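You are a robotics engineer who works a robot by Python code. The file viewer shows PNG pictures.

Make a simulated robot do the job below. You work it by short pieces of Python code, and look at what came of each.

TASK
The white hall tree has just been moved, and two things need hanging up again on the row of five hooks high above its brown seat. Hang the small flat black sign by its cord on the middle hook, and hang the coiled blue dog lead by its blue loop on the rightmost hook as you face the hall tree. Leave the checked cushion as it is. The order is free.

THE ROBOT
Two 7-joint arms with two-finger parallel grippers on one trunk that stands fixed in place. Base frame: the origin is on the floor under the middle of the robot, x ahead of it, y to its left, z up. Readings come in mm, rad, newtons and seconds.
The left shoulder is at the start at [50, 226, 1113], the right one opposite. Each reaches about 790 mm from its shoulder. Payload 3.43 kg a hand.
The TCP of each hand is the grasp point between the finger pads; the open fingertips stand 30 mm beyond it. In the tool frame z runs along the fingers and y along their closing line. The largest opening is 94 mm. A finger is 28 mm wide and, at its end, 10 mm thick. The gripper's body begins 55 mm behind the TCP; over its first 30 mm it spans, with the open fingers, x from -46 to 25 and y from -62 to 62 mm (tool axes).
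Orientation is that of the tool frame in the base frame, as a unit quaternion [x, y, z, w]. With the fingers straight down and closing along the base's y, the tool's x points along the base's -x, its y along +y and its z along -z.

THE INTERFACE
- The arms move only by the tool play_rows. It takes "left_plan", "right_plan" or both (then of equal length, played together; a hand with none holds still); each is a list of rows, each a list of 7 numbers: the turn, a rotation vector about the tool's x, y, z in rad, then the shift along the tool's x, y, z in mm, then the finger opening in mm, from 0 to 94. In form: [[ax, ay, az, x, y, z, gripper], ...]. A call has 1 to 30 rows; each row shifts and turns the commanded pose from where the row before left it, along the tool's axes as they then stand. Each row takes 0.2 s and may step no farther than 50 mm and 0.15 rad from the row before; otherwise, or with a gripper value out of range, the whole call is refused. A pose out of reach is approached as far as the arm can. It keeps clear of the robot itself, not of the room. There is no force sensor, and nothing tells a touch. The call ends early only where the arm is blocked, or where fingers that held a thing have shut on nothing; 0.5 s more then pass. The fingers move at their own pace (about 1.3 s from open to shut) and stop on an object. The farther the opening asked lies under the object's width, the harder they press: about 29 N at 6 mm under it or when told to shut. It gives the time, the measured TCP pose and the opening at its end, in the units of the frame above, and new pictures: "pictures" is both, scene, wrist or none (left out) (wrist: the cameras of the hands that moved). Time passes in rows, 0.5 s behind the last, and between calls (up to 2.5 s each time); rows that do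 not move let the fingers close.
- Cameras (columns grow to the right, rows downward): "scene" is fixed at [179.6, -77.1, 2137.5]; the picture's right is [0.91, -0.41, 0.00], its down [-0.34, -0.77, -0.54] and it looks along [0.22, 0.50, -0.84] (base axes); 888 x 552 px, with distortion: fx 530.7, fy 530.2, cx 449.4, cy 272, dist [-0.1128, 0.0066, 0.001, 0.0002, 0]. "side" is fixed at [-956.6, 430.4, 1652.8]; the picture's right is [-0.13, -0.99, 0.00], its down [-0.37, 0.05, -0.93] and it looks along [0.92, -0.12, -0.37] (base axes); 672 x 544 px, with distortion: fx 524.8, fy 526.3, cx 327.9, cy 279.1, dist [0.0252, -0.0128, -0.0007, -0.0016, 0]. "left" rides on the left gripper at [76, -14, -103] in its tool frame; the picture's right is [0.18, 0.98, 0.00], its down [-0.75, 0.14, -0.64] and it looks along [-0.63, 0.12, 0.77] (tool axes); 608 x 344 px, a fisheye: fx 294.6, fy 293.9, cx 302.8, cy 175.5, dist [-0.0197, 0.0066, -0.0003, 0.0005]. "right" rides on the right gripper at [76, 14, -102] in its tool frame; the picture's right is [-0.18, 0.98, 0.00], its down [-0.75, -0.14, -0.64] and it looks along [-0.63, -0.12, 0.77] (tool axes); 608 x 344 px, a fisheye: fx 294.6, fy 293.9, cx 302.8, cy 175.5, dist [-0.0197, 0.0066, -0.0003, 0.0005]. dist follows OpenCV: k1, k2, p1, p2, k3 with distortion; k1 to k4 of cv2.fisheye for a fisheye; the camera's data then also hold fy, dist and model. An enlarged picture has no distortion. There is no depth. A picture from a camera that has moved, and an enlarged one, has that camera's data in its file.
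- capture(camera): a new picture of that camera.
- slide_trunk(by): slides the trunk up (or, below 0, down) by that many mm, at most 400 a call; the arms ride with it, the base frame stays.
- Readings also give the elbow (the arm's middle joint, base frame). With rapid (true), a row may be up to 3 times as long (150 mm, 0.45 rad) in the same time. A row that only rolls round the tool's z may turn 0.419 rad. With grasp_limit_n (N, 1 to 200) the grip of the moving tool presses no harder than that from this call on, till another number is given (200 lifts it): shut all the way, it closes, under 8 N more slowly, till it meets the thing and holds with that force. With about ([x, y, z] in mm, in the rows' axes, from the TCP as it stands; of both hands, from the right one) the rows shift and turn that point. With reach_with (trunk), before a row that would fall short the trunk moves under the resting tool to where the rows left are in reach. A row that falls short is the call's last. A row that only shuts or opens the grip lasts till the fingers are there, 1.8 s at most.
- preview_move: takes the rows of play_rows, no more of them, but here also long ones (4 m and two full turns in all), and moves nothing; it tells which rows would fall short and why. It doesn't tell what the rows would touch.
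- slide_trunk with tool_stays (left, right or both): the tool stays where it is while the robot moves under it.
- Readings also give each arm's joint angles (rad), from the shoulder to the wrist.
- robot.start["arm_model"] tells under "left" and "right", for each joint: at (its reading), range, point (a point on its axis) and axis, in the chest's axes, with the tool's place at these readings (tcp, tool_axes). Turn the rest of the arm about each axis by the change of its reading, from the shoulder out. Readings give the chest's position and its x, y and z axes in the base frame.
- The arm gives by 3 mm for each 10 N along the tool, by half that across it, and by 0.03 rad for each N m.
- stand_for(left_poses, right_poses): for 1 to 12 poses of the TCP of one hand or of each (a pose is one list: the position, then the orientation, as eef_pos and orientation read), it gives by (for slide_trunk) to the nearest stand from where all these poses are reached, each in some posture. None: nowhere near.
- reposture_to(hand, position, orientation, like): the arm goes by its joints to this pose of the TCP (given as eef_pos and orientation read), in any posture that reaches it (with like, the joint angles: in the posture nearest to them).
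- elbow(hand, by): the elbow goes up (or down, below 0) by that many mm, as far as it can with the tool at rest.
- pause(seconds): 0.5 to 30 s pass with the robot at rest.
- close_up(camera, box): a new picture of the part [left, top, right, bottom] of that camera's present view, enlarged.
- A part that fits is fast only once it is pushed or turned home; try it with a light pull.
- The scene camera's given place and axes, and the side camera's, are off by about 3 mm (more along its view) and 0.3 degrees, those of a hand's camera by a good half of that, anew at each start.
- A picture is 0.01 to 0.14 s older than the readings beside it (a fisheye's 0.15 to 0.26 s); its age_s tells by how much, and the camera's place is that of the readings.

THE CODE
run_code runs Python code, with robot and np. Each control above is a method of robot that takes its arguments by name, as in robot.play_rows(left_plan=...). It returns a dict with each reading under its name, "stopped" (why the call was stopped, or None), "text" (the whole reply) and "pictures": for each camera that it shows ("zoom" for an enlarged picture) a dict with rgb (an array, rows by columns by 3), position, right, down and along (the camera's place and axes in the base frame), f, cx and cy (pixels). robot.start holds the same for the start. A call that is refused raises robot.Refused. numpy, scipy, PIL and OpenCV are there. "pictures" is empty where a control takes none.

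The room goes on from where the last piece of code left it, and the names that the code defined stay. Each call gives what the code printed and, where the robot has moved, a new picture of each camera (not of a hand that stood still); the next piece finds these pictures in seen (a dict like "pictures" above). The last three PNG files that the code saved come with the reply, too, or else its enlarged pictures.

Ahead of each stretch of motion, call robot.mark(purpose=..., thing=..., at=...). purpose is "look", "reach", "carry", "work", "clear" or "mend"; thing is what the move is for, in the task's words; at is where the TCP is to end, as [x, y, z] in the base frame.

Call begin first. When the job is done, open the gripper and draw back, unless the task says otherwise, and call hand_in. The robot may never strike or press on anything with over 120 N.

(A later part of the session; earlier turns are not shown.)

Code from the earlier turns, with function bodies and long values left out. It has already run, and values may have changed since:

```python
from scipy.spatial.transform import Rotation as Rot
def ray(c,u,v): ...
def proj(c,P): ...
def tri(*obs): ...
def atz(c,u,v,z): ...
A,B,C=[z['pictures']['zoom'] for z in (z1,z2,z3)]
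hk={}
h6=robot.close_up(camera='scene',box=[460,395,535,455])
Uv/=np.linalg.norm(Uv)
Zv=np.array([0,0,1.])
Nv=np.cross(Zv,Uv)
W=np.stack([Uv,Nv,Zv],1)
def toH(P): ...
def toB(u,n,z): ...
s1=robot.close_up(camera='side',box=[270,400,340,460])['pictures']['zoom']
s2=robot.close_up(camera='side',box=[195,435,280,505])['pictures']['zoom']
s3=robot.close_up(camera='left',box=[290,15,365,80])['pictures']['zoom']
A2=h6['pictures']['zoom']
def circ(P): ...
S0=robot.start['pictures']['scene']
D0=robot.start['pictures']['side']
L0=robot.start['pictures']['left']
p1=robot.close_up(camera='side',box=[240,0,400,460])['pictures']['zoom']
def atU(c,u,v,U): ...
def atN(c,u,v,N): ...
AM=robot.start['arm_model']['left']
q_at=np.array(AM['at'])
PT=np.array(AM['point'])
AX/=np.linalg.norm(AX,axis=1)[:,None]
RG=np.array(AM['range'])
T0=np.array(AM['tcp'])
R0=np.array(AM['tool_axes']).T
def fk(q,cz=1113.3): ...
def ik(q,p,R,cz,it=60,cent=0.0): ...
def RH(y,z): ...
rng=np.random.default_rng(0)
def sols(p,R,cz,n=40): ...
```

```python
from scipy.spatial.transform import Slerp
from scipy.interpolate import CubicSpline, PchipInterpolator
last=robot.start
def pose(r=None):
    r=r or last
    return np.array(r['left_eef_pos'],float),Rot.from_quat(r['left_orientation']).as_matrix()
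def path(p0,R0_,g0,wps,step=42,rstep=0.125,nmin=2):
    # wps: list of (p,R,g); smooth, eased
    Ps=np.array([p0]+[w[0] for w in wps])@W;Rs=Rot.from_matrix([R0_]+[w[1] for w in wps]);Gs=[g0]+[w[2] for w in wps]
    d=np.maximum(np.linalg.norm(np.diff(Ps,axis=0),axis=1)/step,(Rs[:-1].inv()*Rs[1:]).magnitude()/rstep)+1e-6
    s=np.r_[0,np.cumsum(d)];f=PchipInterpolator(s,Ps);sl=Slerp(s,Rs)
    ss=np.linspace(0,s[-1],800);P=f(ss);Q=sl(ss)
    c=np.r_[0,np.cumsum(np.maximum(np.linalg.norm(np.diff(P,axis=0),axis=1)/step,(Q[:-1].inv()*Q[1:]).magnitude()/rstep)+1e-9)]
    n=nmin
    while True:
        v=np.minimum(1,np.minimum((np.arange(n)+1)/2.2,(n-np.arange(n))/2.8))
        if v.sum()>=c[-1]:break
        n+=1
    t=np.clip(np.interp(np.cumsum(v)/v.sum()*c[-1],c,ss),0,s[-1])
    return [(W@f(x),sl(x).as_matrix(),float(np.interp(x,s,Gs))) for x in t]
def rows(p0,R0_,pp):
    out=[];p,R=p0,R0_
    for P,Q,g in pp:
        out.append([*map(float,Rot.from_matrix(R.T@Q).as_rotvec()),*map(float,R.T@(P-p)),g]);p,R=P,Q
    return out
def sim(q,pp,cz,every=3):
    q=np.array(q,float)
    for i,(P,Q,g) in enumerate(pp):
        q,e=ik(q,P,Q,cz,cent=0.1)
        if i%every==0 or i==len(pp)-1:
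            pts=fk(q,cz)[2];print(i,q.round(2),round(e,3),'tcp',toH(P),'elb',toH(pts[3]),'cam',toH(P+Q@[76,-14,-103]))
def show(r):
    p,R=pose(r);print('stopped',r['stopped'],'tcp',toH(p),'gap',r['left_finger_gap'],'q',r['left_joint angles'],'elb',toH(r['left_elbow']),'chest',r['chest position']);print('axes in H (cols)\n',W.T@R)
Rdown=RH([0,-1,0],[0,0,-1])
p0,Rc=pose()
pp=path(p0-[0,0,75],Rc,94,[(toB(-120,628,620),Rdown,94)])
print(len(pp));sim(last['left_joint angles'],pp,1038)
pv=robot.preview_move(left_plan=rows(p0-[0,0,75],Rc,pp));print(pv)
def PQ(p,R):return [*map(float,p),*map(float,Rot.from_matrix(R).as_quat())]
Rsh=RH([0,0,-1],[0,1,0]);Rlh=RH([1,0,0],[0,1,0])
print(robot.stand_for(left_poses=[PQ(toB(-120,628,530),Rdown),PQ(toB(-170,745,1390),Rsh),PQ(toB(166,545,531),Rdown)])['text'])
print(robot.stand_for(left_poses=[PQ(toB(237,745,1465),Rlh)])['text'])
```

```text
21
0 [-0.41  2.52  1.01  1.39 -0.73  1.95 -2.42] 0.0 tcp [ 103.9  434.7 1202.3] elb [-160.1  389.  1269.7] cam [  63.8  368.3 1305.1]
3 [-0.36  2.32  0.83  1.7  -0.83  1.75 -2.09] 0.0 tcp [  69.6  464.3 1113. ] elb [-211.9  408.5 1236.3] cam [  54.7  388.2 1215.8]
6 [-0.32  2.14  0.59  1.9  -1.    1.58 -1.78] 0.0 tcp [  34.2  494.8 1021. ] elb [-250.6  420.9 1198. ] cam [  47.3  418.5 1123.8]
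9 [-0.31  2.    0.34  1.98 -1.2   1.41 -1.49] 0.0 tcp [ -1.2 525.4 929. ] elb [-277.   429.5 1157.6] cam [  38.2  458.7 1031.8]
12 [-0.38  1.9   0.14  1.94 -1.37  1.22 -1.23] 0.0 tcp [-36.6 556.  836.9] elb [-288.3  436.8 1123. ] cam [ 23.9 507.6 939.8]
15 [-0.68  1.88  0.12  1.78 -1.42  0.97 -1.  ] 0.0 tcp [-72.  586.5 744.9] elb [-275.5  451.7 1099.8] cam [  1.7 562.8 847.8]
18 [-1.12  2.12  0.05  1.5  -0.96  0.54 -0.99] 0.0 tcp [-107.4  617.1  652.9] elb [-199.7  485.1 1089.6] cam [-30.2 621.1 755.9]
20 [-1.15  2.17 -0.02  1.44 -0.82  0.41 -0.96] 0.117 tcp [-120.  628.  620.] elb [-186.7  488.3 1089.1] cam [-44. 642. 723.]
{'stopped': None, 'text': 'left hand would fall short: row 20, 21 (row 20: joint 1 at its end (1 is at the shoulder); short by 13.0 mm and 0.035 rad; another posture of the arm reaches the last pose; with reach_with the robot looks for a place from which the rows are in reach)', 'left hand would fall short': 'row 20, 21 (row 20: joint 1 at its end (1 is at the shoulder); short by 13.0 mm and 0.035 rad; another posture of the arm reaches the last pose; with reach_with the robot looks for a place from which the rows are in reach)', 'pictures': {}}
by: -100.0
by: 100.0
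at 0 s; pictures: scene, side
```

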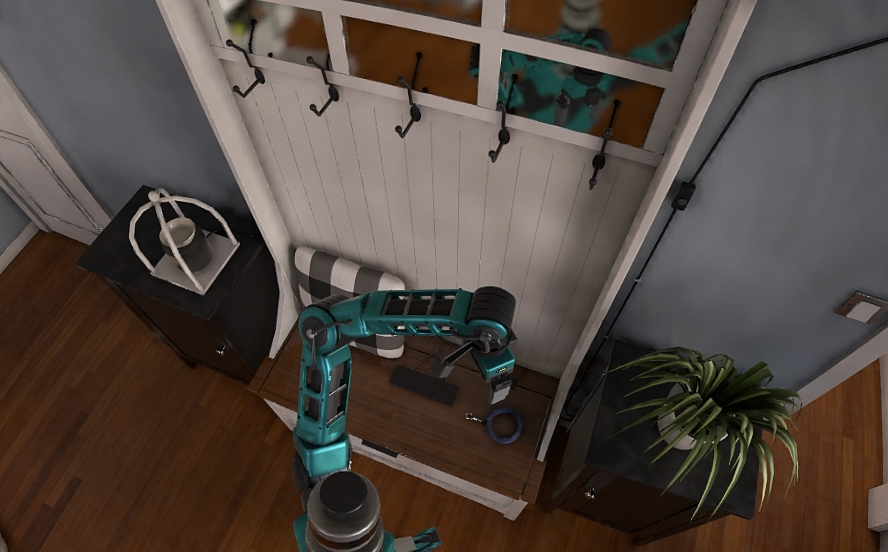

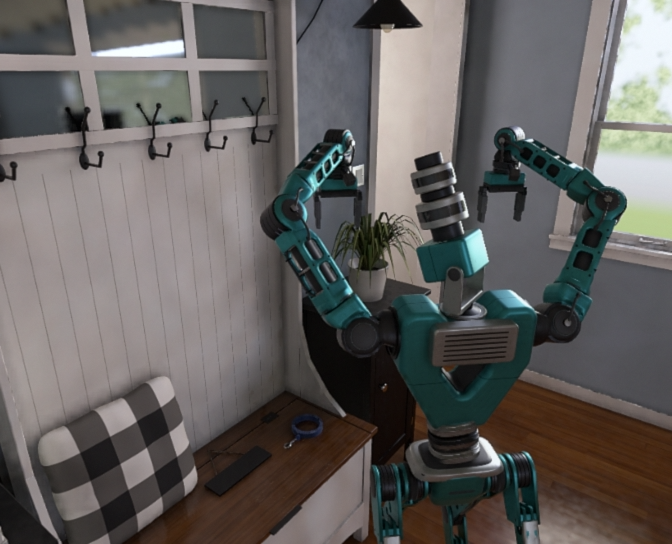

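```python
cz=1113.3-90
q0=np.array(last['left_joint angles'])
pre=toB(-120,626,620)
for seed in ([0.16,0.9,-0.1,1.4,-2.2,1.1,-1.1],[0.2,1.2,-0.7,1.4,-1.9,0.97,-0.94],[0.5,1.2,-1.2,1.4,-1.7,0.9,-0.94],[0.0,1.0,-0.2,1.4,-2.1,1.0,-0.94]):
    q1,e=ik(np.array(seed),pre,Rdown,cz,200)
    print('q1',q1,e)
    a=fk(q0,cz)[0];d=(pre-a)/np.linalg.norm(pre-a)
    for t in np.linspace(0,1,11):
        P,R,pts,_=fk(q0+(q1-q0)*t,cz)
        print('  ',round(t,1),'tcp',toH(P),'tip',toH(P+R[:,2]*30),'elb',toH(pts[3]),'wr',toH(pts[5]),'cam',toH(P+R@[76,-14,-103]),'dev',round(np.linalg.norm(np.cross(P-a,d))))
```

```text
q1 [ 0.011  1.01  -0.075  1.41  -2.12   1.434 -0.884] 8.528908702696469e-09
   0.0 tcp [ 108.8  429.2 1202.5] tip [ 108.9  429.2 1172.5] elb [-150.9  384.2 1260.1] wr [ 108.4  429.  1392.5] cam [  64.9  365.3 1305.4] dev 0
   0.1 tcp [  65.4  500.5 1188.7] tip [  67.8  502.  1158.8] elb [-192.1  399.1 1238.5] wr [  50.7  490.8 1377.8] cam [  38.7  420.5 1285.9] dev 69
   0.2 tcp [  14.6  563.8 1161.1] tip [  18.1  566.6 1131.4] elb [-230.   410.7 1210.1] wr [  -7.9  545.5 1348.9] cam [   9.8  477.2 1256.3] dev 129
   0.3 tcp [ -38.8  616.1 1118.9] tip [ -34.9  619.9 1089.4] elb [-263.2  419.  1175.5] wr [ -63.4  591.9 1305.8] cam [ -21.   532.4 1215.2] dev 175
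   0.4 tcp [ -89.3  655.5 1063.1] tip [ -85.7  659.7 1033.6] elb [-290.4  423.9 1135.7] wr [-112.1  628.8 1249.8] cam [ -51.5  582.2 1162. ] dev 205
   0.5 tcp [-131.8  681.1  995.7] tip [-128.9  685.1  966.2] elb [-310.6  425.7 1091.8] wr [-150.5  655.5 1183.1] cam [ -78.3  623.3 1097.6] dev 215
   0.6 tcp [-162.2  692.9  920.3] tip [-160.1  696.3  890.5] elb [-323.1  424.4 1045.1] wr [-175.6  671.4 1108.6] cam [ -97.6  652.9 1024.2] dev 207
   0.7 tcp [-177.4  691.9  840.7] tip [-176.2  694.4  810.8] elb [-327.3  420.2  997.1] wr [-185.5  676.3 1029.9] cam [-105.8  669.5  945.3] dev 179
   0.8 tcp [-175.7  679.4  761.4] tip [-175.1  680.8  731.4] elb [-323.2  413.2  949.4] wr [-179.3  670.2  951.1] cam [-100.4  672.4  865.6] dev 133
   0.9 tcp [-156.3  656.9  686.5] tip [-156.2  657.5  656.5] elb [-310.8  403.5  903.4] wr [-157.   653.3  876.5] cam [-79.8 662.3 789.9] dev 73
   1.0 tcp [-120.  626.  620.] tip [-120.  626.  590.] elb [-290.6  391.2  860.6] wr [-120.   625.9  810. ] cam [-44. 640. 723.] dev 0
q1 [ 0.257  1.279 -0.651  1.41  -1.81   1.16  -0.766] 1.782110310552869e-10
   0.0 tcp [ 108.8  429.2 1202.5] tip [ 108.9  429.2 1172.5] elb [-150.9  384.2 1260.1] wr [ 108.4  429.  1392.5] cam [  64.9  365.3 1305.4] dev 0
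   0.1 tcp [  69.   499.7 1187.4] tip [  71.2  501.3 1157.6] elb [-190.   392.9 1244.9] wr [  55.1  489.6 1376.7] cam [  44.8  418.9 1284.8] dev 67
   0.2 tcp [  19.7  563.2 1160.2] tip [  23.   566.3 1130.5] elb [-226.2  400.2 1223.6] wr [  -1.3  544.1 1348. ] cam [  19.5  476.7 1255.5] dev 126
   0.3 tcp [ -33.6  616.2 1118.9] tip [ -30.   620.3 1089.4] elb [-258.4  406.2 1196.6] wr [ -56.4  590.7 1305.8] cam [ -10.2  534.1 1215.3] dev 173
   0.4 tcp [ -84.7  656.3 1063.9] tip [ -81.4  660.8 1034.4] elb [-285.2  411.1 1164.7] wr [-105.5  628.1 1250.6] cam [ -41.5  586.3 1162.9] dev 203
   0.5 tcp [-127.9  682.5  997. ] tip [-125.3  686.7  967.4] elb [-305.9  415.2 1128.8] wr [-144.5  655.3 1184.3] cam [ -70.   629.1 1098.8] dev 215
   0.6 tcp [-158.6  694.6  921.5] tip [-156.8  698.2  891.8] elb [-319.6  418.7 1090. ] wr [-170.1  671.7 1109.8] cam [ -91.   659.5 1025.3] dev 206
   0.7 tcp [-173.7  693.7  841.8] tip [-172.6  696.3  811.9] elb [-325.9  421.5 1049.5] wr [-180.3  676.9 1030.9] cam [-100.5  675.8  946.2] dev 178
   0.8 tcp [-171.8  681.   762.3] tip [-171.4  682.6  732.3] elb [-324.5  423.8 1008.8] wr [-174.5  670.8  952. ] cam [-96.  677.5 866.3] dev 132
   0.9 tcp [-153.4  658.   687.2] tip [-153.3  658.7  657.2] elb [-315.5  425.4  969.1] wr [-153.6  653.7  877.1] cam [-76.8 665.2 790.4] dev 72
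   1.0 tcp [-120.  626.  620.] tip [-120.  626.  590.] elb [-299.4  426.4  931.6] wr [-120.   625.9  810. ] cam [-44. 640. 723.] dev 0
q1 [ 0.607  1.352 -1.127  1.41  -1.686  1.045 -0.743] 9.597750446767613e-10
   0.0 tcp [ 108.8  429.2 1202.5] tip [ 108.9  429.2 1172.5] elb [-150.9  384.2 1260.1] wr [ 108.4  429.  1392.5] cam [  64.9  365.3 1305.4] dev 0
   0.1 tcp [  63.7  501.7 1190.5] tip [  66.   503.7 1160.7] elb [-193.9  387.2 1248.7] wr [  49.3  489.5 1379.6] cam [  41.5  419.4 1287. ] dev 72
   0.2 tcp [   7.   566.8 1165.4] tip [  10.4  570.4 1135.8] elb [-233.7  389.8 1229.9] wr [ -14.9  544.1 1352.8] cam [  10.5  479.1 1259.7] dev 137
   0.3 tcp [ -53.9  619.9 1124.2] tip [ -50.1  624.6 1094.8] elb [-268.5  392.5 1204.5] wr [ -77.9  590.6 1310.4] cam [ -26.3  538.5 1220. ] dev 188
   0.4 tcp [-110.5  658.8 1066.7] tip [-106.9  663.8 1037.3] elb [-296.9  395.8 1173.3] wr [-133.   627.4 1252.7] cam [ -63.8  591.7 1166.2] dev 220
   0.5 tcp [-155.4  682.7  995.6] tip [-152.4  687.3  966.1] elb [-317.7  400.2 1137.9] wr [-174.5  653.7 1182.4] cam [ -95.7  634.3 1098.9] dev 230
   0.6 tcp [-183.5  692.4  915.7] tip [-181.1  696.1  886. ] elb [-330.   405.8 1099.9] wr [-198.3  669.2 1103.7] cam [-116.1  663.4 1021.5] dev 217
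   0.7 tcp [-192.3  689.5  833. ] tip [-190.7  692.   803.2] elb [-333.5  412.8 1061.3] wr [-202.8  673.8 1022.1] cam [-120.9  677.8  939.5] dev 183
   0.8 tcp [-182.5  676.   753.3] tip [-181.6  677.3  723.4] elb [-328.1  421.  1023.8] wr [-188.8  667.7  943. ] cam [-108.9  677.6  858.9] dev 132
   0.9 tcp [-157.   654.1  681.3] tip [-156.6  654.5  651.3] elb [-314.3  430.3  989.3] wr [-159.5  651.3  871.2] cam [-82.  664.4 785.4] dev 69
   1.0 tcp [-120.  626.  620.] tip [-120.  626.  590.] elb [-293.   440.1  959.4] wr [-120.   625.9  810. ] cam [-44. 640. 723.] dev 0
q1 [ 0.041  1.108 -0.222  1.41  -2.011  1.343 -0.834] 1.845823405244976e-09
   0.0 tcp [ 108.8  429.2 1202.5] tip [ 108.9  429.2 1172.5] elb [-150.9  384.2 1260.1] wr [ 108.4  429.  1392.5] cam [  64.9  365.3 1305.4] dev 0
   0.1 tcp [  68.   499.7 1187.4] tip [  70.2  501.2 1157.6] elb [-190.4  397.7 1240.4] wr [  53.7  490.4 1376.7] cam [  42.   419.7 1285. ] dev 67
   0.2 tcp [  19.3  562.7 1159.4] tip [  22.7  565.5 1129.7] elb [-226.9  408.5 1214.3] wr [  -2.4  545.1 1347.3] cam [  15.7  476.6 1255. ] dev 125
   0.3 tcp [ -32.5  615.2 1117.5] tip [ -28.8  618.9 1088. ] elb [-259.2  416.5 1182.5] wr [ -56.1  591.6 1304.5] cam [ -13.2  532.3 1214.1] dev 171
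   0.4 tcp [ -82.   655.  1062.2] tip [ -78.6  659.1 1032.7] elb [-286.1  421.8 1145.8] wr [-103.8  628.8 1249.2] cam [ -42.7  582.8 1161.4] dev 200
   0.5 tcp [-124.3  681.1  995.7] tip [-121.5  685.1  966.1] elb [-306.6  424.6 1105. ] wr [-141.7  655.8 1183.2] cam [ -69.4  624.6 1097.6] dev 211
   0.6 tcp [-155.   693.5  921. ] tip [-153.1  696.8  891.2] elb [-320.1  424.8 1061.4] wr [-167.2  672.  1109.4] cam [ -89.3  654.7 1024.7] dev 203
   0.7 tcp [-171.2  692.8  842. ] tip [-170.1  695.3  812.1] elb [-326.   422.8 1016.2] wr [-178.2  677.1 1031.2] cam [-98.8 671.4 946.3] dev 176
   0.8 tcp [-171.   680.5  762.9] tip [-170.5  681.9  732.9] elb [-324.2  418.4  970.8] wr [-173.7  671.   952.6] cam [-95.2 674.2 866.8] dev 132
   0.9 tcp [-153.7  657.7  687.6] tip [-153.7  658.3  657.6] elb [-314.6  411.8  926.5] wr [-153.9  653.8  877.6] cam [-76.9 663.4 790.8] dev 72
   1.0 tcp [-120.  626.  620.] tip [-120.  626.  590.] elb [-297.7  403.1  884.6] wr [-120.   625.9  810. ] cam [-44. 640. 723.] dev 0
at 0 s; pictures: none, as the robot has not moved
```

```python
dz=90
ps=p0-[0,0,dz]
Rmid=Slerp([0,1],Rot.from_matrix([Rc,Rdown]))(0.5).as_matrix()
for via in [(0,500,900),(0,470,900),(0,440,900),(-40,500,900),(-40,470,900),(-80,500,900),(40,450,900)]:
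    pp=path(ps,Rc,94,[(toB(*via),Rmid,94),(pre,Rdown,94),(toB(-120,628,530),Rdown,94)])
    print(via,len(pp),robot.preview_move(left_plan=rows(ps,Rc,pp))['text'])
    sim(q0,pp,cz,every=11)
pp=path(ps,Rc,94,[(toB(166,545,620),Rdown,40),(toB(166,545,531),Rdown,40)])
print('lead',len(pp),robot.preview_move(left_plan=rows(ps,Rc,pp))['text']);sim(q0,pp,cz,every=5)
```

```text
(0, 500, 900) 23 left hand would fall short: row 20, 21, 22, 23 (row 20: joint 1 at its end (1 is at the shoulder); short by 15.0 mm and 0.052 rad; another posture of the arm reaches the last pose; with reach_with the robot looks for a place from which the rows are in reach)
0 [-0.41  2.52  1.01  1.4  -0.73  1.94 -2.41] 0.0 tcp [ 104.4  432.1 1186.5] elb [-160.6  388.7 1255.2] cam [  64.2  365.8 1289.3]
11 [-0.28  1.89  0.16  2.06 -1.36  1.3  -1.22] 0.0 tcp [-24.2 521.4 849.7] elb [-294.6  430.6 1113.3] cam [ 30.7 466.8 952.6]
22 [-1.15  2.15 -0.02  1.49 -0.76  0.29 -1.03] 0.367 tcp [-120.  628.  530.] elb [-191.5  487.5 1072.6] cam [-44. 642. 633.]
(0, 470, 900) 23 every row is in reach
0 [-0.41  2.52  1.01  1.41 -0.73  1.94 -2.41] 0.0 tcp [ 104.4  430.1 1186.5] elb [-161.   388.2 1255.5] cam [  64.2  363.8 1289.3]
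11 [-0.2   1.86  0.11  2.18 -1.39  1.33 -1.12] 0.0 tcp [-24.2 490.8 849.7] elb [-303.6  426.2 1106.9] cam [ 30.7 436.2 952.6]
22 [ 0.2   0.98 -0.49  1.11 -2.03  1.13 -0.93] 0.0 tcp [-120.  628.  530.] elb [-261.6  406.3  852.7] cam [-44. 642. 633.]
(0, 440, 900) 23 every row is in reach
0 [-0.41  2.52  1.01  1.41 -0.73  1.94 -2.41] 0.0 tcp [ 104.3  430.  1186.5] elb [-161.   388.2 1255.5] cam [  64.2  363.7 1289.3]
11 [-0.13  1.84  0.06  2.29 -1.41  1.34 -1.02] 0.0 tcp [-24.6 458.4 849.1] elb [-310.   422.7 1102.6] cam [ 30.5 404.  952. ]
22 [ 0.23  1.   -0.55  1.11 -1.99  1.11 -0.92] 0.0 tcp [-120.  628.  530.] elb [-262.4  410.4  858.5] cam [-44. 642. 633.]
(-40, 500, 900) 23 every row is in reach
0 [-0.4   2.51  1.01  1.41 -0.73  1.95 -2.41] 0.0 tcp [ 100.6  432.1 1186.5] elb [-164.   388.8 1254.4] cam [  60.5  365.8 1289.3]
11 [ 0.27  1.72 -0.3   2.1  -1.46  1.47 -1.27] 0.0 tcp [-59.5 521.4 849.7] elb [-332.2  413.1 1066. ] cam [ -4.6 466.8 952.6]
22 [ 0.27  1.03 -0.65  1.11 -1.93  1.07 -0.9 ] 0.0 tcp [-120.  628.  530.] elb [-262.8  416.8  867.6] cam [-44. 642. 633.]
(-40, 470, 900) 23 every row is in reach
0 [-0.4   2.51  1.01  1.42 -0.73  1.95 -2.41] 0.0 tcp [ 100.6  430.1 1186.5] elb [-164.4  388.4 1254.8] cam [  60.5  363.8 1289.3]
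11 [-0.17  1.32  0.37  2.21 -1.65  1.87 -1.19] 0.0 tcp [-59.5 490.8 849.7] elb [-329.2  409.1  954.1] cam [ -4.6 436.2 952.6]
22 [ 0.2   0.97 -0.47  1.11 -2.04  1.14 -0.94] 0.0 tcp [-120.  628.  530.] elb [-261.4  405.3  851.2] cam [-44. 642. 633.]
(-80, 500, 900) 23 every row is in reach
0 [-0.39  2.5   1.01  1.42 -0.73  1.95 -2.41] 0.0 tcp [  97.3  432.  1187. ] elb [-166.9  388.9 1253.9] cam [  57.   365.8 1289.8]
11 [-0.51  1.34  0.71  2.12 -1.65  1.83 -1.36] 0.0 tcp [-91.3 521.1 850.4] elb [-346.6  394.7  965.5] cam [-36.6 466.3 953.3]
22 [-1.15  2.16 -0.02  1.49 -0.74  0.29 -1.04] 0.368 tcp [-120.  628.  530.] elb [-190.4  487.7 1073. ] cam [-44. 642. 633.]
(40, 450, 900) 23 left hand would fall short: row 20, 21, 22, 23 (row 20: joint 1 at its end (1 is at the shoulder); short by 13.0 mm and 0.035 rad; another posture of the arm reaches the last pose; with reach_with the robot looks for a place from which the rows are in reach)
0 [-0.41  2.53  1.02  1.4  -0.73  1.94 -2.41] 0.0 tcp [ 108.   430.1 1186.4] elb [-157.7  388.  1256.1] cam [  67.9  363.7 1289.2]
11 [-0.43  2.05  0.27  2.19 -1.31  1.17 -1.  ] 0.0 tcp [ 12.7 470.8 847.2] elb [-258.2  438.1 1148. ] cam [ 68.3 416.8 950.1]
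22 [-1.15  2.15 -0.01  1.49 -0.79  0.29 -1.  ] 0.366 tcp [-120.  628.  530.] elb [-193.   487.3 1072.1] cam [-44. 642. 633.]
lead 23 left hand would fall short: row 17, 18, 19, 20, 21, 22, 23 (row 17: joint 1, 2 at its end (1 is at the shoulder); short by 17.0 mm and 0.052 rad; another posture of the arm reaches the last pose; with reach_with the robot looks for a place from which the rows are in reach)
0 [-0.43  2.55  1.02  1.35 -0.73  1.96 -2.43] 0.0 tcp [ 111.8  435.1 1191.8] elb [-151.1  387.4 1257.5] cam [  71.7  368.8 1294.6]
5 [-0.54  2.48  0.84  1.54 -0.83  1.64 -1.88] 0.0 tcp [ 135.6  483.4 1073.3] elb [-149.4  416.9 1230. ] cam [ 139.9  406.  1176.2]
10 [-0.77  2.47  0.69  1.64 -0.97  1.28 -1.27] 0.0 tcp [153.2 519.1 926. ] elb [-123.6  450.1 1189. ] cam [ 201.   458.2 1028.8]
15 [-1.13  2.55  0.59  1.55 -1.09  0.92 -0.66] 0.0 tcp [163.5 539.9 759.1] elb [ -68.7  478.1 1119.5] cam [237.5 517.4 862. ]
20 [-1.15  2.57  0.34  1.57 -1.13  0.44 -0.13] 0.506 tcp [166. 545. 575.] elb [ -65.6  480.2 1111.2] cam [242. 559. 678.]
22 [-1.15  2.57  0.31  1.58 -1.18  0.36 -0.08] 0.656 tcp [166. 545. 531.] elb [ -66.1  480.4 1110.8] cam [242. 559. 634.]
at 0 s; pictures: scene, side
```

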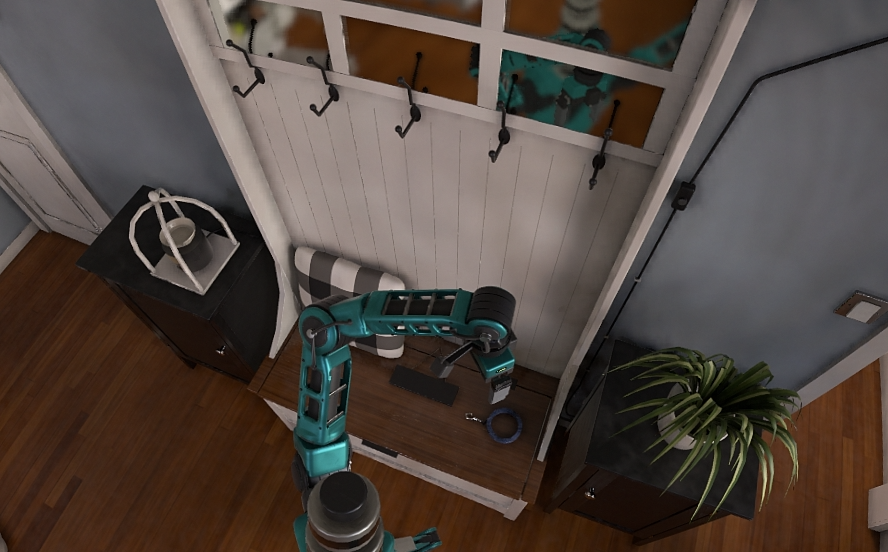

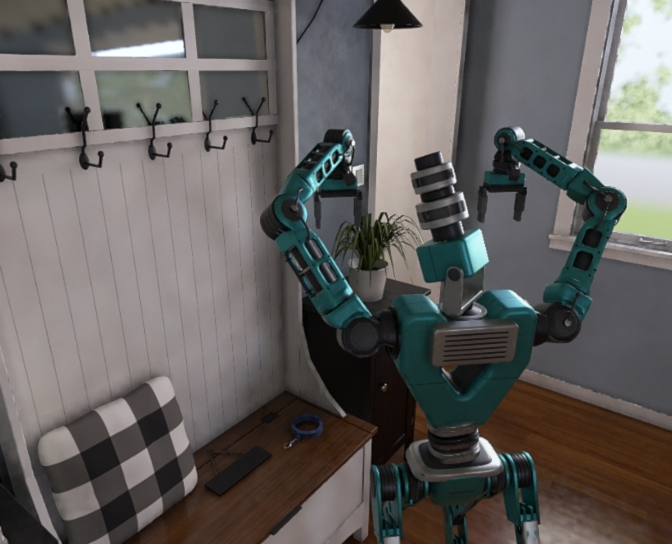

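```python
Rhalf=Slerp([0,1],Rot.from_matrix([Rdown,Rsh]))(0.5).as_matrix()
pp=path(ps,Rc,94,[(toB(-20,465,900),Rmid,94),(pre,Rdown,94)])
seq=pp[2::3]+[(toB(-120,628,530),Rdown,94),(toB(-115,620,600),Rdown,94),(toB(-100,590,900),Rhalf,94),(toB(-160,650,1300),Rsh,94),(toB(-170,660,1390),Rsh,94),(toB(-170,745,1390),Rsh,94),(toB(-170,745,1310),Rsh,94),(toB(-170,650,1310),Rsh,94),(toB(166,545,620),Rdown,94),(toB(166,545,531),Rdown,94),(toB(237,650,1460-170),Rlh,94),(toB(237,750,1460-170),Rlh,94),(toB(237,750,1405-170),Rlh,94)]
print(len(seq),robot.preview_move(left_plan=rows(ps,Rc,seq))['text'])
full=list(pp);a=pp[-1]
for w in seq[len(pp[2::3]):]:
    full+=path(a[0],a[1],94,[w]);a=w
sim(q0,full,cz,every=5)
```

```text
20 left hand would fall short: row 16, 17, 18, 19, 20 (row 16: joint 1, 2 at its end (1 is at the shoulder); short by 91.0 mm and 0.192 rad; another posture of the arm reaches the last pose; with reach_with the robot looks for a place from which the rows are in reach)
0 [-0.4   2.52  1.01  1.41 -0.73  1.95 -2.41] 0.0 tcp [ 102.6  430.1 1186.6] elb [-162.6  388.3 1255.2] cam [  62.4  363.8 1289.5]
5 [-0.24  2.16  0.67  2.01 -0.9   1.63 -1.76] 0.0 tcp [  34.   442.4 1032.3] elb [-257.2  409.7 1193.1] cam [  37.8  365.  1135.1]
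10 [-0.05  1.8   0.12  2.25 -1.35  1.48 -1.2 ] 0.0 tcp [-27.4 469.4 880.7] elb [-316.9  419.9 1093.6] cam [ 19.7 408.  983.6]
15 [ 0.08  1.64 -0.46  1.98 -1.67  1.19 -0.87] 0.0 tcp [-81.5 539.1 734.8] elb [-327.5  421.2 1035.9] cam [ -7.8 515.4 837.7]
20 [ 0.18  1.25 -0.53  1.41 -1.85  1.2  -0.78] 0.0 tcp [-120.  626.  620.] elb [-300.4  421.3  921.3] cam [-44. 640. 723.]
25 [ 0.26  1.07 -0.66  1.17 -1.92  1.08 -0.87] 0.0 tcp [-119.1  626.5  543.1] elb [-270.1  418.7  877.4] cam [-43.1 640.5 646.1]
30 [ 0.17  1.44 -0.65  1.66 -1.9   1.04 -0.53] 0.0 tcp [-112.2  614.5  655. ] elb [-319.1  423.7  974.6] cam [-36.2 613.6 759. ]
35 [ 0.3   2.06 -0.66  2.29 -2.21  0.95  0.11] 0.0 tcp [-102.2  594.3  856.8] elb [-335.2  372.2 1152.9] cam [-26.2 541.1 946.1]
40 [ 0.57  2.26 -0.61  2.36 -2.15  1.01  0.03] 0.0 tcp [-113.6  603.6  990.6] elb [-356.4  305.4 1186.5] cam [ -37.6  527.  1060.9]
45 [ 0.78  2.27 -0.37  2.13 -2.1   1.06 -0.3 ] 0.0 tcp [-142.3  632.3 1182.3] elb [-377.1  277.8 1171.5] cam [ -66.3  535.3 1219.5]
50 [ 0.66  2.21 -0.08  1.82 -2.12  1.02 -0.53] 0.0 tcp [-161.9  651.9 1316.8] elb [-364.9  300.1 1177.5] cam [ -85.9  548.9 1330.8]
55 [ 0.3   2.25  0.22  1.36 -1.95  0.92 -0.79] 0.0 tcp [-170.   707.6 1390. ] elb [-317.4  332.8 1214.1] cam [ -94.   604.6 1404. ]
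60 [ 0.33  2.09  0.13  1.47 -2.18  0.88 -0.66] 0.0 tcp [-170.   745.  1321.7] elb [-332.3  358.6 1173.7] cam [ -94.   642.  1335.7]
65 [ 0.74  2.08 -0.04  1.84 -2.19  1.12 -0.62] 0.0 tcp [-170.  650. 1310.] elb [-372.2  322.5 1145.6] cam [ -94.  547. 1324.]
70 [ 0.6   2.05 -0.11  2.14 -2.08  1.34 -0.31] 0.0 tcp [ -94.6  626.4 1155.1] elb [-359.7  341.4 1149.1] cam [ -18.6  534.6 1203.8]
75 [-0.08  2.07  0.16  2.22 -1.97  1.31  0.08] 0.0 tcp [ -8.1 599.4 977.6] elb [-290.9  404.4 1168.3] cam [  67.9  534.1 1058.5]
80 [-0.86  2.3   0.45  1.96 -1.78  0.98  0.27] 0.0 tcp [ 78.3 572.4 800.1] elb [-159.4  470.9 1146.4] cam [154.3 544.2 900.1]
85 [-1.15  2.57  0.39  1.58 -1.14  0.56 -0.12] 0.303 tcp [159.8 546.9 632.7] elb [ -64.9  479.9 1111.6] cam [235.8 558.  736. ]
90 [-1.15  2.57  0.31  1.58 -1.18  0.36 -0.08] 0.656 tcp [166. 545. 531.] elb [ -66.1  480.4 1110.8] cam [242. 559. 634.]
95 [-1.15  2.57  0.46  1.68 -1.82  0.52  0.77] 0.045 tcp [182.8 569.9 710.7] elb [ -63.9  479.4 1112.4] cam [224.1 568.1 832.6]
100 [-0.82  2.45  0.64  1.9  -2.13  0.94  1.26] 0.0 tcp [202.1 598.3 916.5] elb [-123.6  458.7 1175. ] cam [ 208.2  563.2 1040.2]
105 [-0.67  2.56  0.83  1.69 -2.18  1.27  1.44] 0.0 tcp [ 221.3  626.8 1122.4] elb [-111.6  426.9 1219.8] cam [ 207.6  552.  1226.3]
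110 [-0.97  2.57  1.48  1.29 -2.7   1.57  1.24] 0.154 tcp [ 237.  650. 1290.] elb [ -74.2  455.8 1171.5] cam [ 223.  547. 1366.]
115 [-1.07  2.57  1.47  1.   -2.75  1.27  1.2 ] 0.187 tcp [ 237.   750.  1273.6] elb [ -64.6  465.4 1149. ] cam [ 223.   647.  1349.6]
117 [-1.11  2.57  1.43  1.05 -2.77  1.29  1.28] 0.132 tcp [ 237.  750. 1235.] elb [ -60.9  469.3 1138.5] cam [ 223.  647. 1311.]
at 0 s; pictures: scene, side
```

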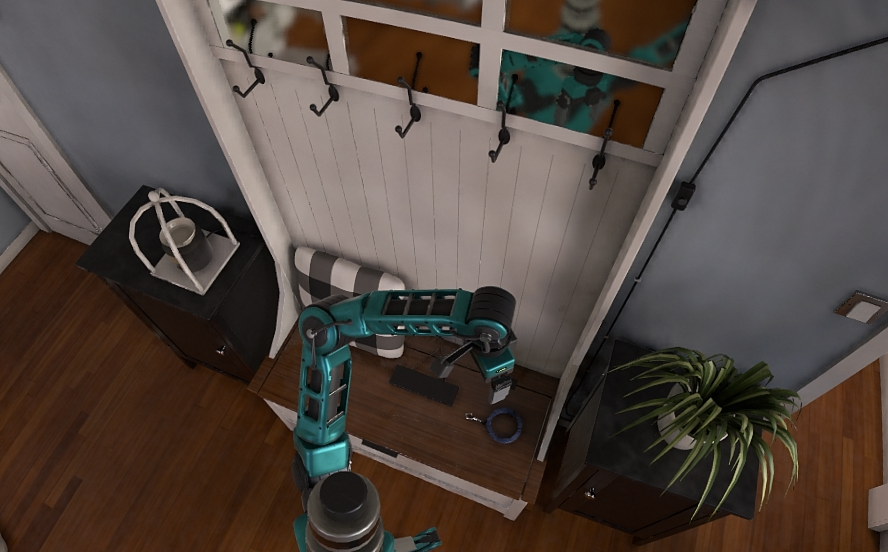

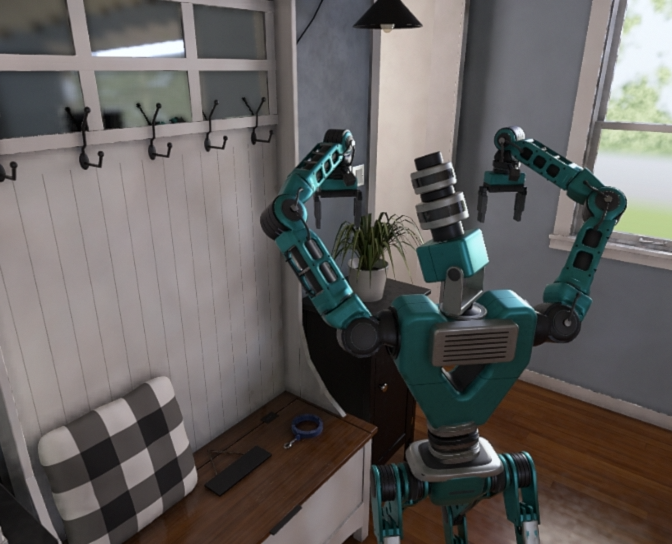

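```python
robot.mark(purpose='reach',thing='small flat black sign',at=list(map(float,toB(-120,628,530))))
last=robot.slide_trunk(by=-90);show(last)
cp,cR=pose();cg=94
def go(wps,check=True,pictures=None,**k):
    global last,cp,cR,cg
    kw={a:k.pop(a) for a in ('grasp_limit_n',) if a in k}
    if pictures: kw['pictures']=pictures
    pp=path(cp,cR,cg,wps,**k);rr=rows(cp,cR,pp)
    if check:
        t=robot.preview_move(left_plan=rr)['text']
        if 'every row is in reach' not in t: print('NOT MOVED',t);return False
    last=robot.play_rows(left_plan=rr,**kw);cp,cR,cg=pp[-1]
    print(len(rr),'rows');show(last)
    if last['stopped'] or 'short' in last['text']:print(last['text']);return False
    return True
go([(toB(-20,465,900),Rmid,94),(toB(-120,627,590),Rdown,94)])
```

```text
stopped None tcp [ 109.2  429.  1203.4] gap 93.6 q [-0.417, 2.559, 1.035, 1.33, -0.723, 1.983, -2.475] elb [-150.4  383.9 1258.9] chest [-0.7, 0.2, 1024.4]
axes in H (cols)
 [[-0.706 -0.708 -0.   ]
 [-0.708  0.706  0.003]
 [-0.002  0.002 -1.   ]]
21 rows
stopped None tcp [-120.3  629.   587.4] gap 93.6 q [0.065, 0.986, -0.185, 1.307, -2.115, 1.342, -0.913] elb [-283.3  394.   855.5] chest [-0.6, 0.2, 1024.4]
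axes in H (cols)
 [[ 1.    -0.002  0.003]
 [-0.002 -1.    -0.007]
 [ 0.003  0.007 -1.   ]]
at 6 s; pictures: scene, right, left, side
```

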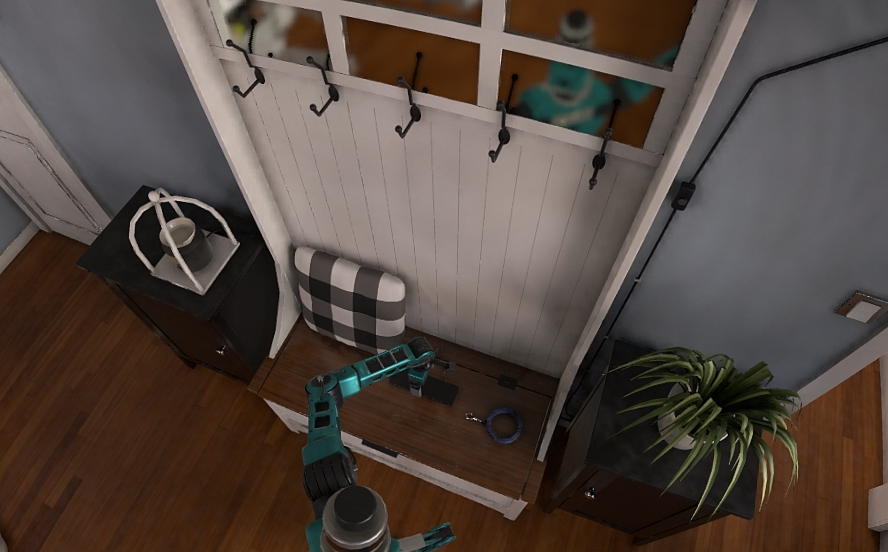

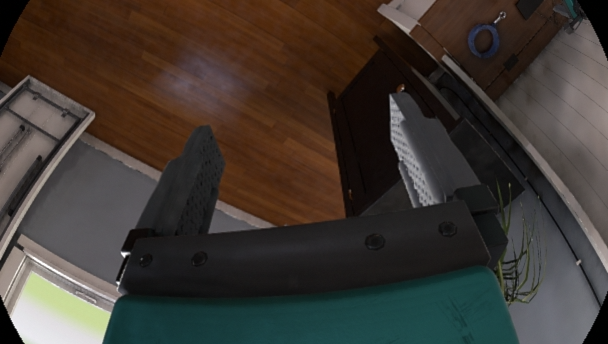

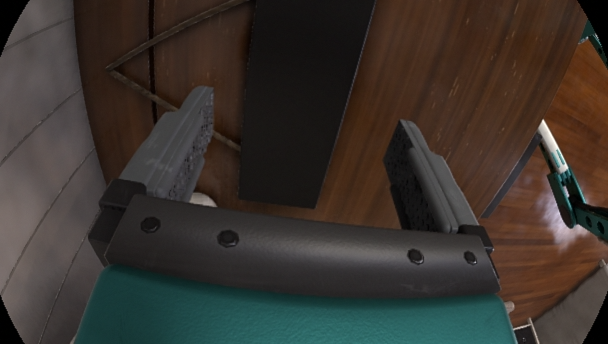

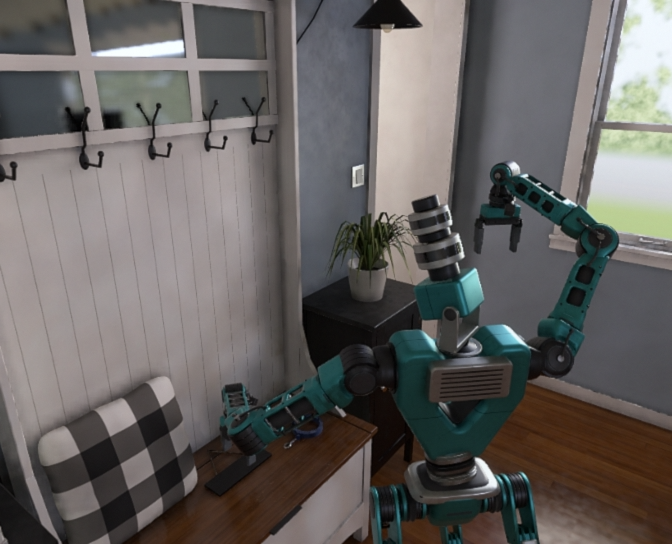

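```python
r=robot.capture(camera='left');L1=r['pictures']['left'];print(r['text'])
print(toH(L1['position']),toH(seen['left']['position']))
lz=robot.close_up(camera='left',box=[90,0,430,230])['pictures']['zoom']
sz=robot.close_up(camera='side',box=[195,435,280,505])['pictures']['zoom']
pts=[toB(-229.8,661.5,506.5),toB(-229.5,593.5,506.5),toB(-120,771,503),toB(-120,661.5,506.5),toB(-120,593.5,506.5)]
print(proj(lz,pts))
```

```text
taken
[-42.8 642.5 688.5] [-42.8 642.5 688.5]
[[325.575 459.803]
 [423.815 471.711]
 [101.136 259.718]
 [336.492 303.855]
 [469.136 326.981]]
at 6 s; pictures: 036_zoom.png, 037_zoom.png
```

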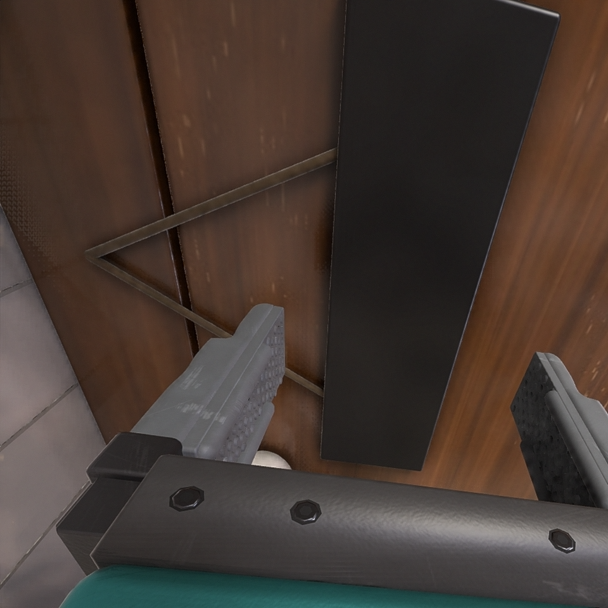

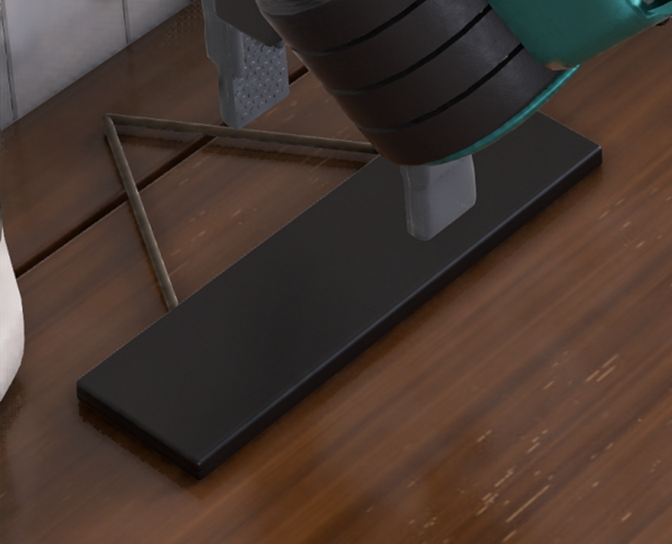

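```python
for z in (504,506.5,509):
    print(z,[toH(atz(lz,u,v,z)) for u,v in [(321,458),(422,470),(559,14),(346,2)]],toH(atz(lz,92,256,z-4)))
print(toH(tri((lz,321,458),(s2,78,384))[0]),toH(tri((lz,422,470),(s2,198,465))[0]),toH(tri((lz,559,14),(s2,601,147))[0]),toH(tri((lz,92,256),(s2,108,120))[0]))
p,R=pose()
print(proj(sz,[p+R@np.array(x) for x in [(-14,57,30),(14,57,30),(-14,47,30),(-14,-47,30),(14,-47,30),(-14,-57,30)]]))
print(proj(lz,[p+R@np.array(x) for x in [(14,47,30),(-14,47,30),(14,-47,30),(-14,-47,30)]]))
```

```text
504 [array([-231.2,  665. ,  504. ]), array([-230.6,  594.5,  504. ]), array([ -8.5, 595.4, 504. ]), array([-18.7, 665.5, 504. ])] [-120.3  776.8  500. ]
506.5 [array([-228.6,  664.6,  506.5]), array([-228.1,  595.2,  506.5]), array([ -8.9, 596.1, 506.5]), array([-19.1, 665.1, 506.5])] [-119.2  775.   502.5]
509 [array([-226. ,  664.3,  509. ]), array([-225.5,  595.7,  509. ]), array([ -9.4, 596.8, 509. ]), array([-19.4, 664.9, 509. ])] [-118.2  773.2  505. ]
[-229.2  664.4  505.6] [-229.3  595.4  505.8] [ -9.6 596.4 505.9] [-119.5  775.3  501.5]
[[420.051 239.503]
 [472.287 199.075]
 [401.565 228.503]
 [234.127 128.868]
 [286.812  91.28 ]
 [216.961 118.654]]
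[[525.96  356.979]
 [501.311 412.572]
 [280.954 314.681]
 [282.642 379.04 ]]
at 6 s; pictures: none, as the robot has not moved
```

```python
go([(cp+toB(0,1.8,-56.3),Rdown,88)],step=25)
def grip(g,**k):
    global last,cg
    last=robot.play_rows(left_plan=[[0,0,0,0,0,0,g]],**k);cg=g;show(last)
if not last['stopped']: grip(0)
lz2=robot.close_up(camera='left',box=[90,0,430,230])['pictures']['zoom']
sz2=robot.close_up(camera='side',box=[195,435,280,505])['pictures']['zoom']
```

```text
4 rows
stopped None tcp [-117.6  627.1  531.9] gap 88.9 q [0.14, 0.883, -0.269, 1.117, -2.173, 1.23, -0.991] elb [-256.9  389.6  831.1] chest [-0.6, 0.2, 1024.4]
axes in H (cols)
 [[ 1.    -0.003  0.002]
 [-0.003 -1.    -0.004]
 [ 0.002  0.004 -1.   ]]
stopped None tcp [-117.8  627.3  531.9] gap 69.4 q [0.14, 0.883, -0.269, 1.117, -2.173, 1.229, -0.991] elb [-256.9  389.6  831.1] chest [-0.6, 0.2, 1024.4]
axes in H (cols)
 [[ 1.    -0.003  0.002]
 [-0.003 -1.    -0.004]
 [ 0.002  0.004 -1.   ]]
at 9 s; pictures: scene, left, side, 041_zoom.png, 042_zoom.png
```

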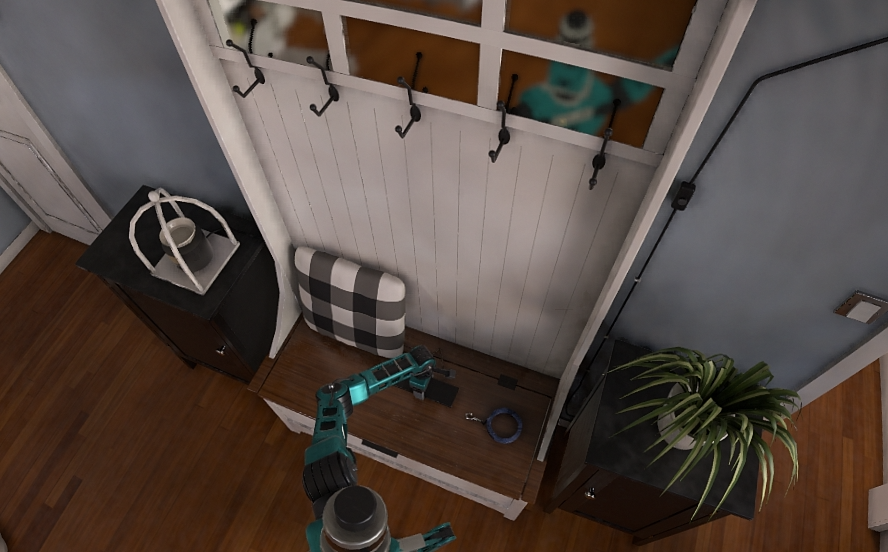

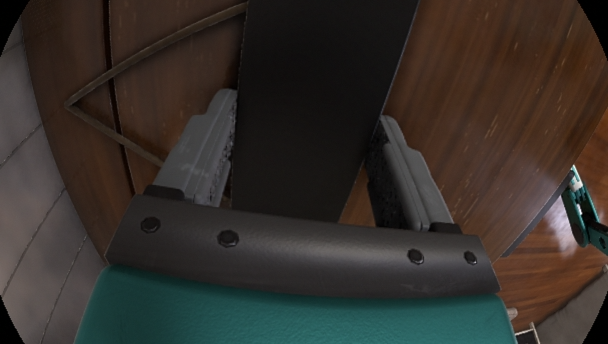

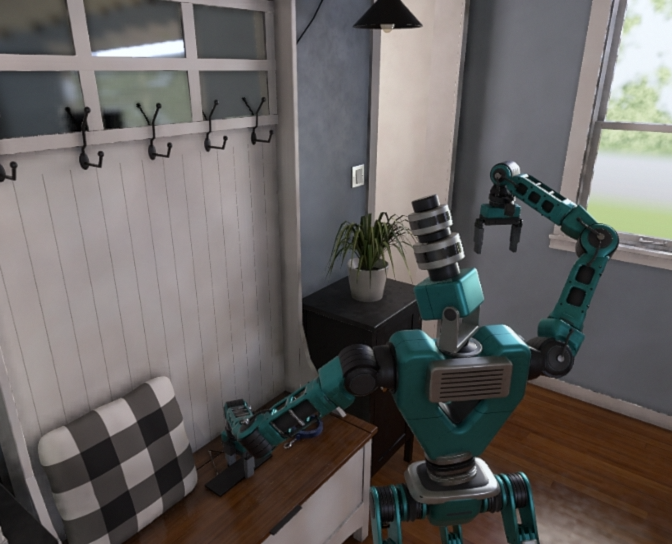

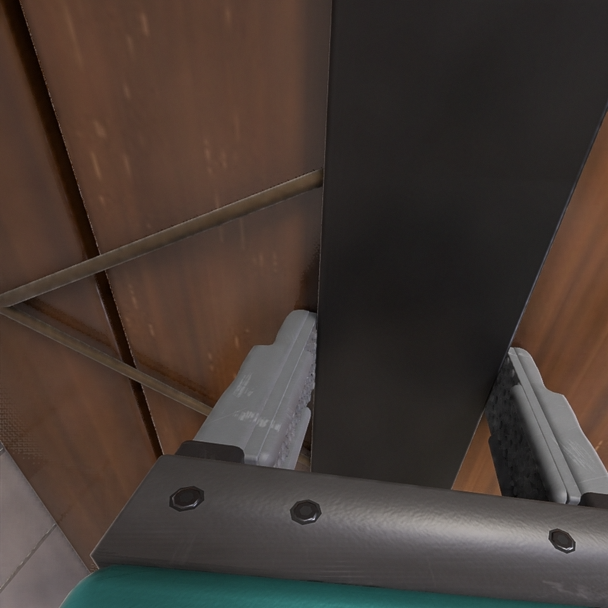

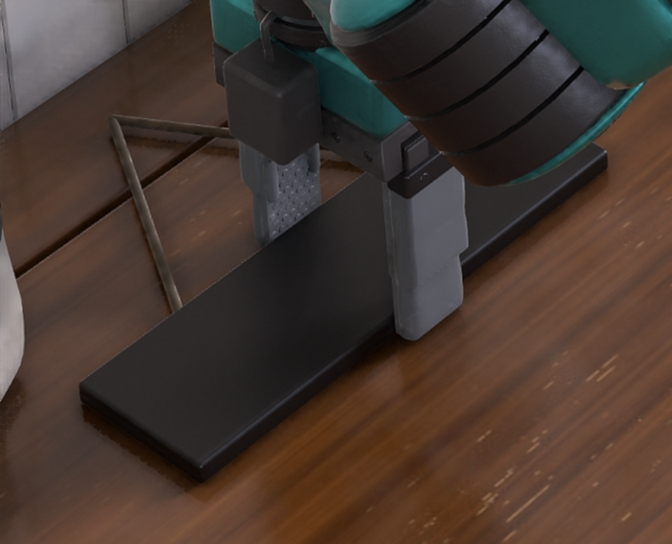

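```python
def toolcam(c,r=None):
    # camera in tool frame, using nominal mount
    Rm=np.stack([L0['right'],L0['down'],L0['along']],1);R00=pose(robot.start)[1]
    M=R00.T@Rm
    d=dict(c);d.update(position=np.array([76,-14,-103.]),right=M[:,0],down=M[:,1],along=M[:,2]);return d
t2=toolcam(lz2)
for z in (22,24,26,28):
    print(z,[atz(t2,u,v,z) for u,v in [(332,2),(318,300),(607,112),(515,333)]])
print(toH(lz2['position']))
print(toH(atN(sz2,414,341,627.3-34.7-8)),toH(atN(sz2,202,468,627.3-34.7)),toH(atN(sz2,202,482,627.3-34.7)))
```

```text
22 [array([ 91.6, -33.7,  22. ]), array([ 23., -34.,  22.]), array([85.8, 36.2, 22. ]), array([24.1, 35.6, 22. ])]
24 [array([ 91.8, -34. ,  24. ]), array([ 22.1, -34.3,  24. ]), array([85.9, 37. , 24. ]), array([23.2, 36.4, 24. ])]
26 [array([ 92.1, -34.4,  26. ]), array([ 21.3, -34.6,  26. ]), array([86.1, 37.8, 26. ]), array([22.4, 37.2, 26. ])]
28 [array([ 92.3, -34.7,  28. ]), array([ 20.4, -34.9,  28. ]), array([86.2, 38.6, 28. ]), array([21.6, 38. , 28. ])]
[-41.  642.3 633.5]
[-505.6  320.9  498.1] [-582.4  255.2  507.1] [-582.8  254.8  500.9]
at 9 s; pictures: none, as the robot has not moved
```

```python
robot.mark(purpose='carry',thing='small flat black sign',at=list(map(float,toB(-170,745,1316))))
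go([(toB(-116,618,600),Rdown,0),(toB(-122,600,920),Rhalf,0),(toB(-158,645,1250),Rsh,0),(toB(-170,672,1392),Rsh,0)],step=42)
sz3=robot.close_up(camera='side',box=[105,100,225,215])['pictures']['zoom']
az3=robot.close_up(camera='scene',box=[330,80,460,190])['pictures']['zoom']
lz3=robot.close_up(camera='left',box=[40,0,300,200])['pictures']['zoom']
```

```text
23 rows
stopped None tcp [-170.3  670.  1388.9] gap 69.4 q [-0.248, 1.895, 1.328, 1.482, -2.375, 1.405, -1.052] elb [-299.7  416.9 1135.3] chest [-0.6, 0.2, 1024.2]
axes in H (cols)
 [[ 1.     0.002 -0.002]
 [ 0.002 -0.008  1.   ]
 [ 0.002 -1.    -0.008]]
at 14 s; pictures: scene, left, side, 046_zoom.png, 047_zoom.png, 048_zoom.png
```

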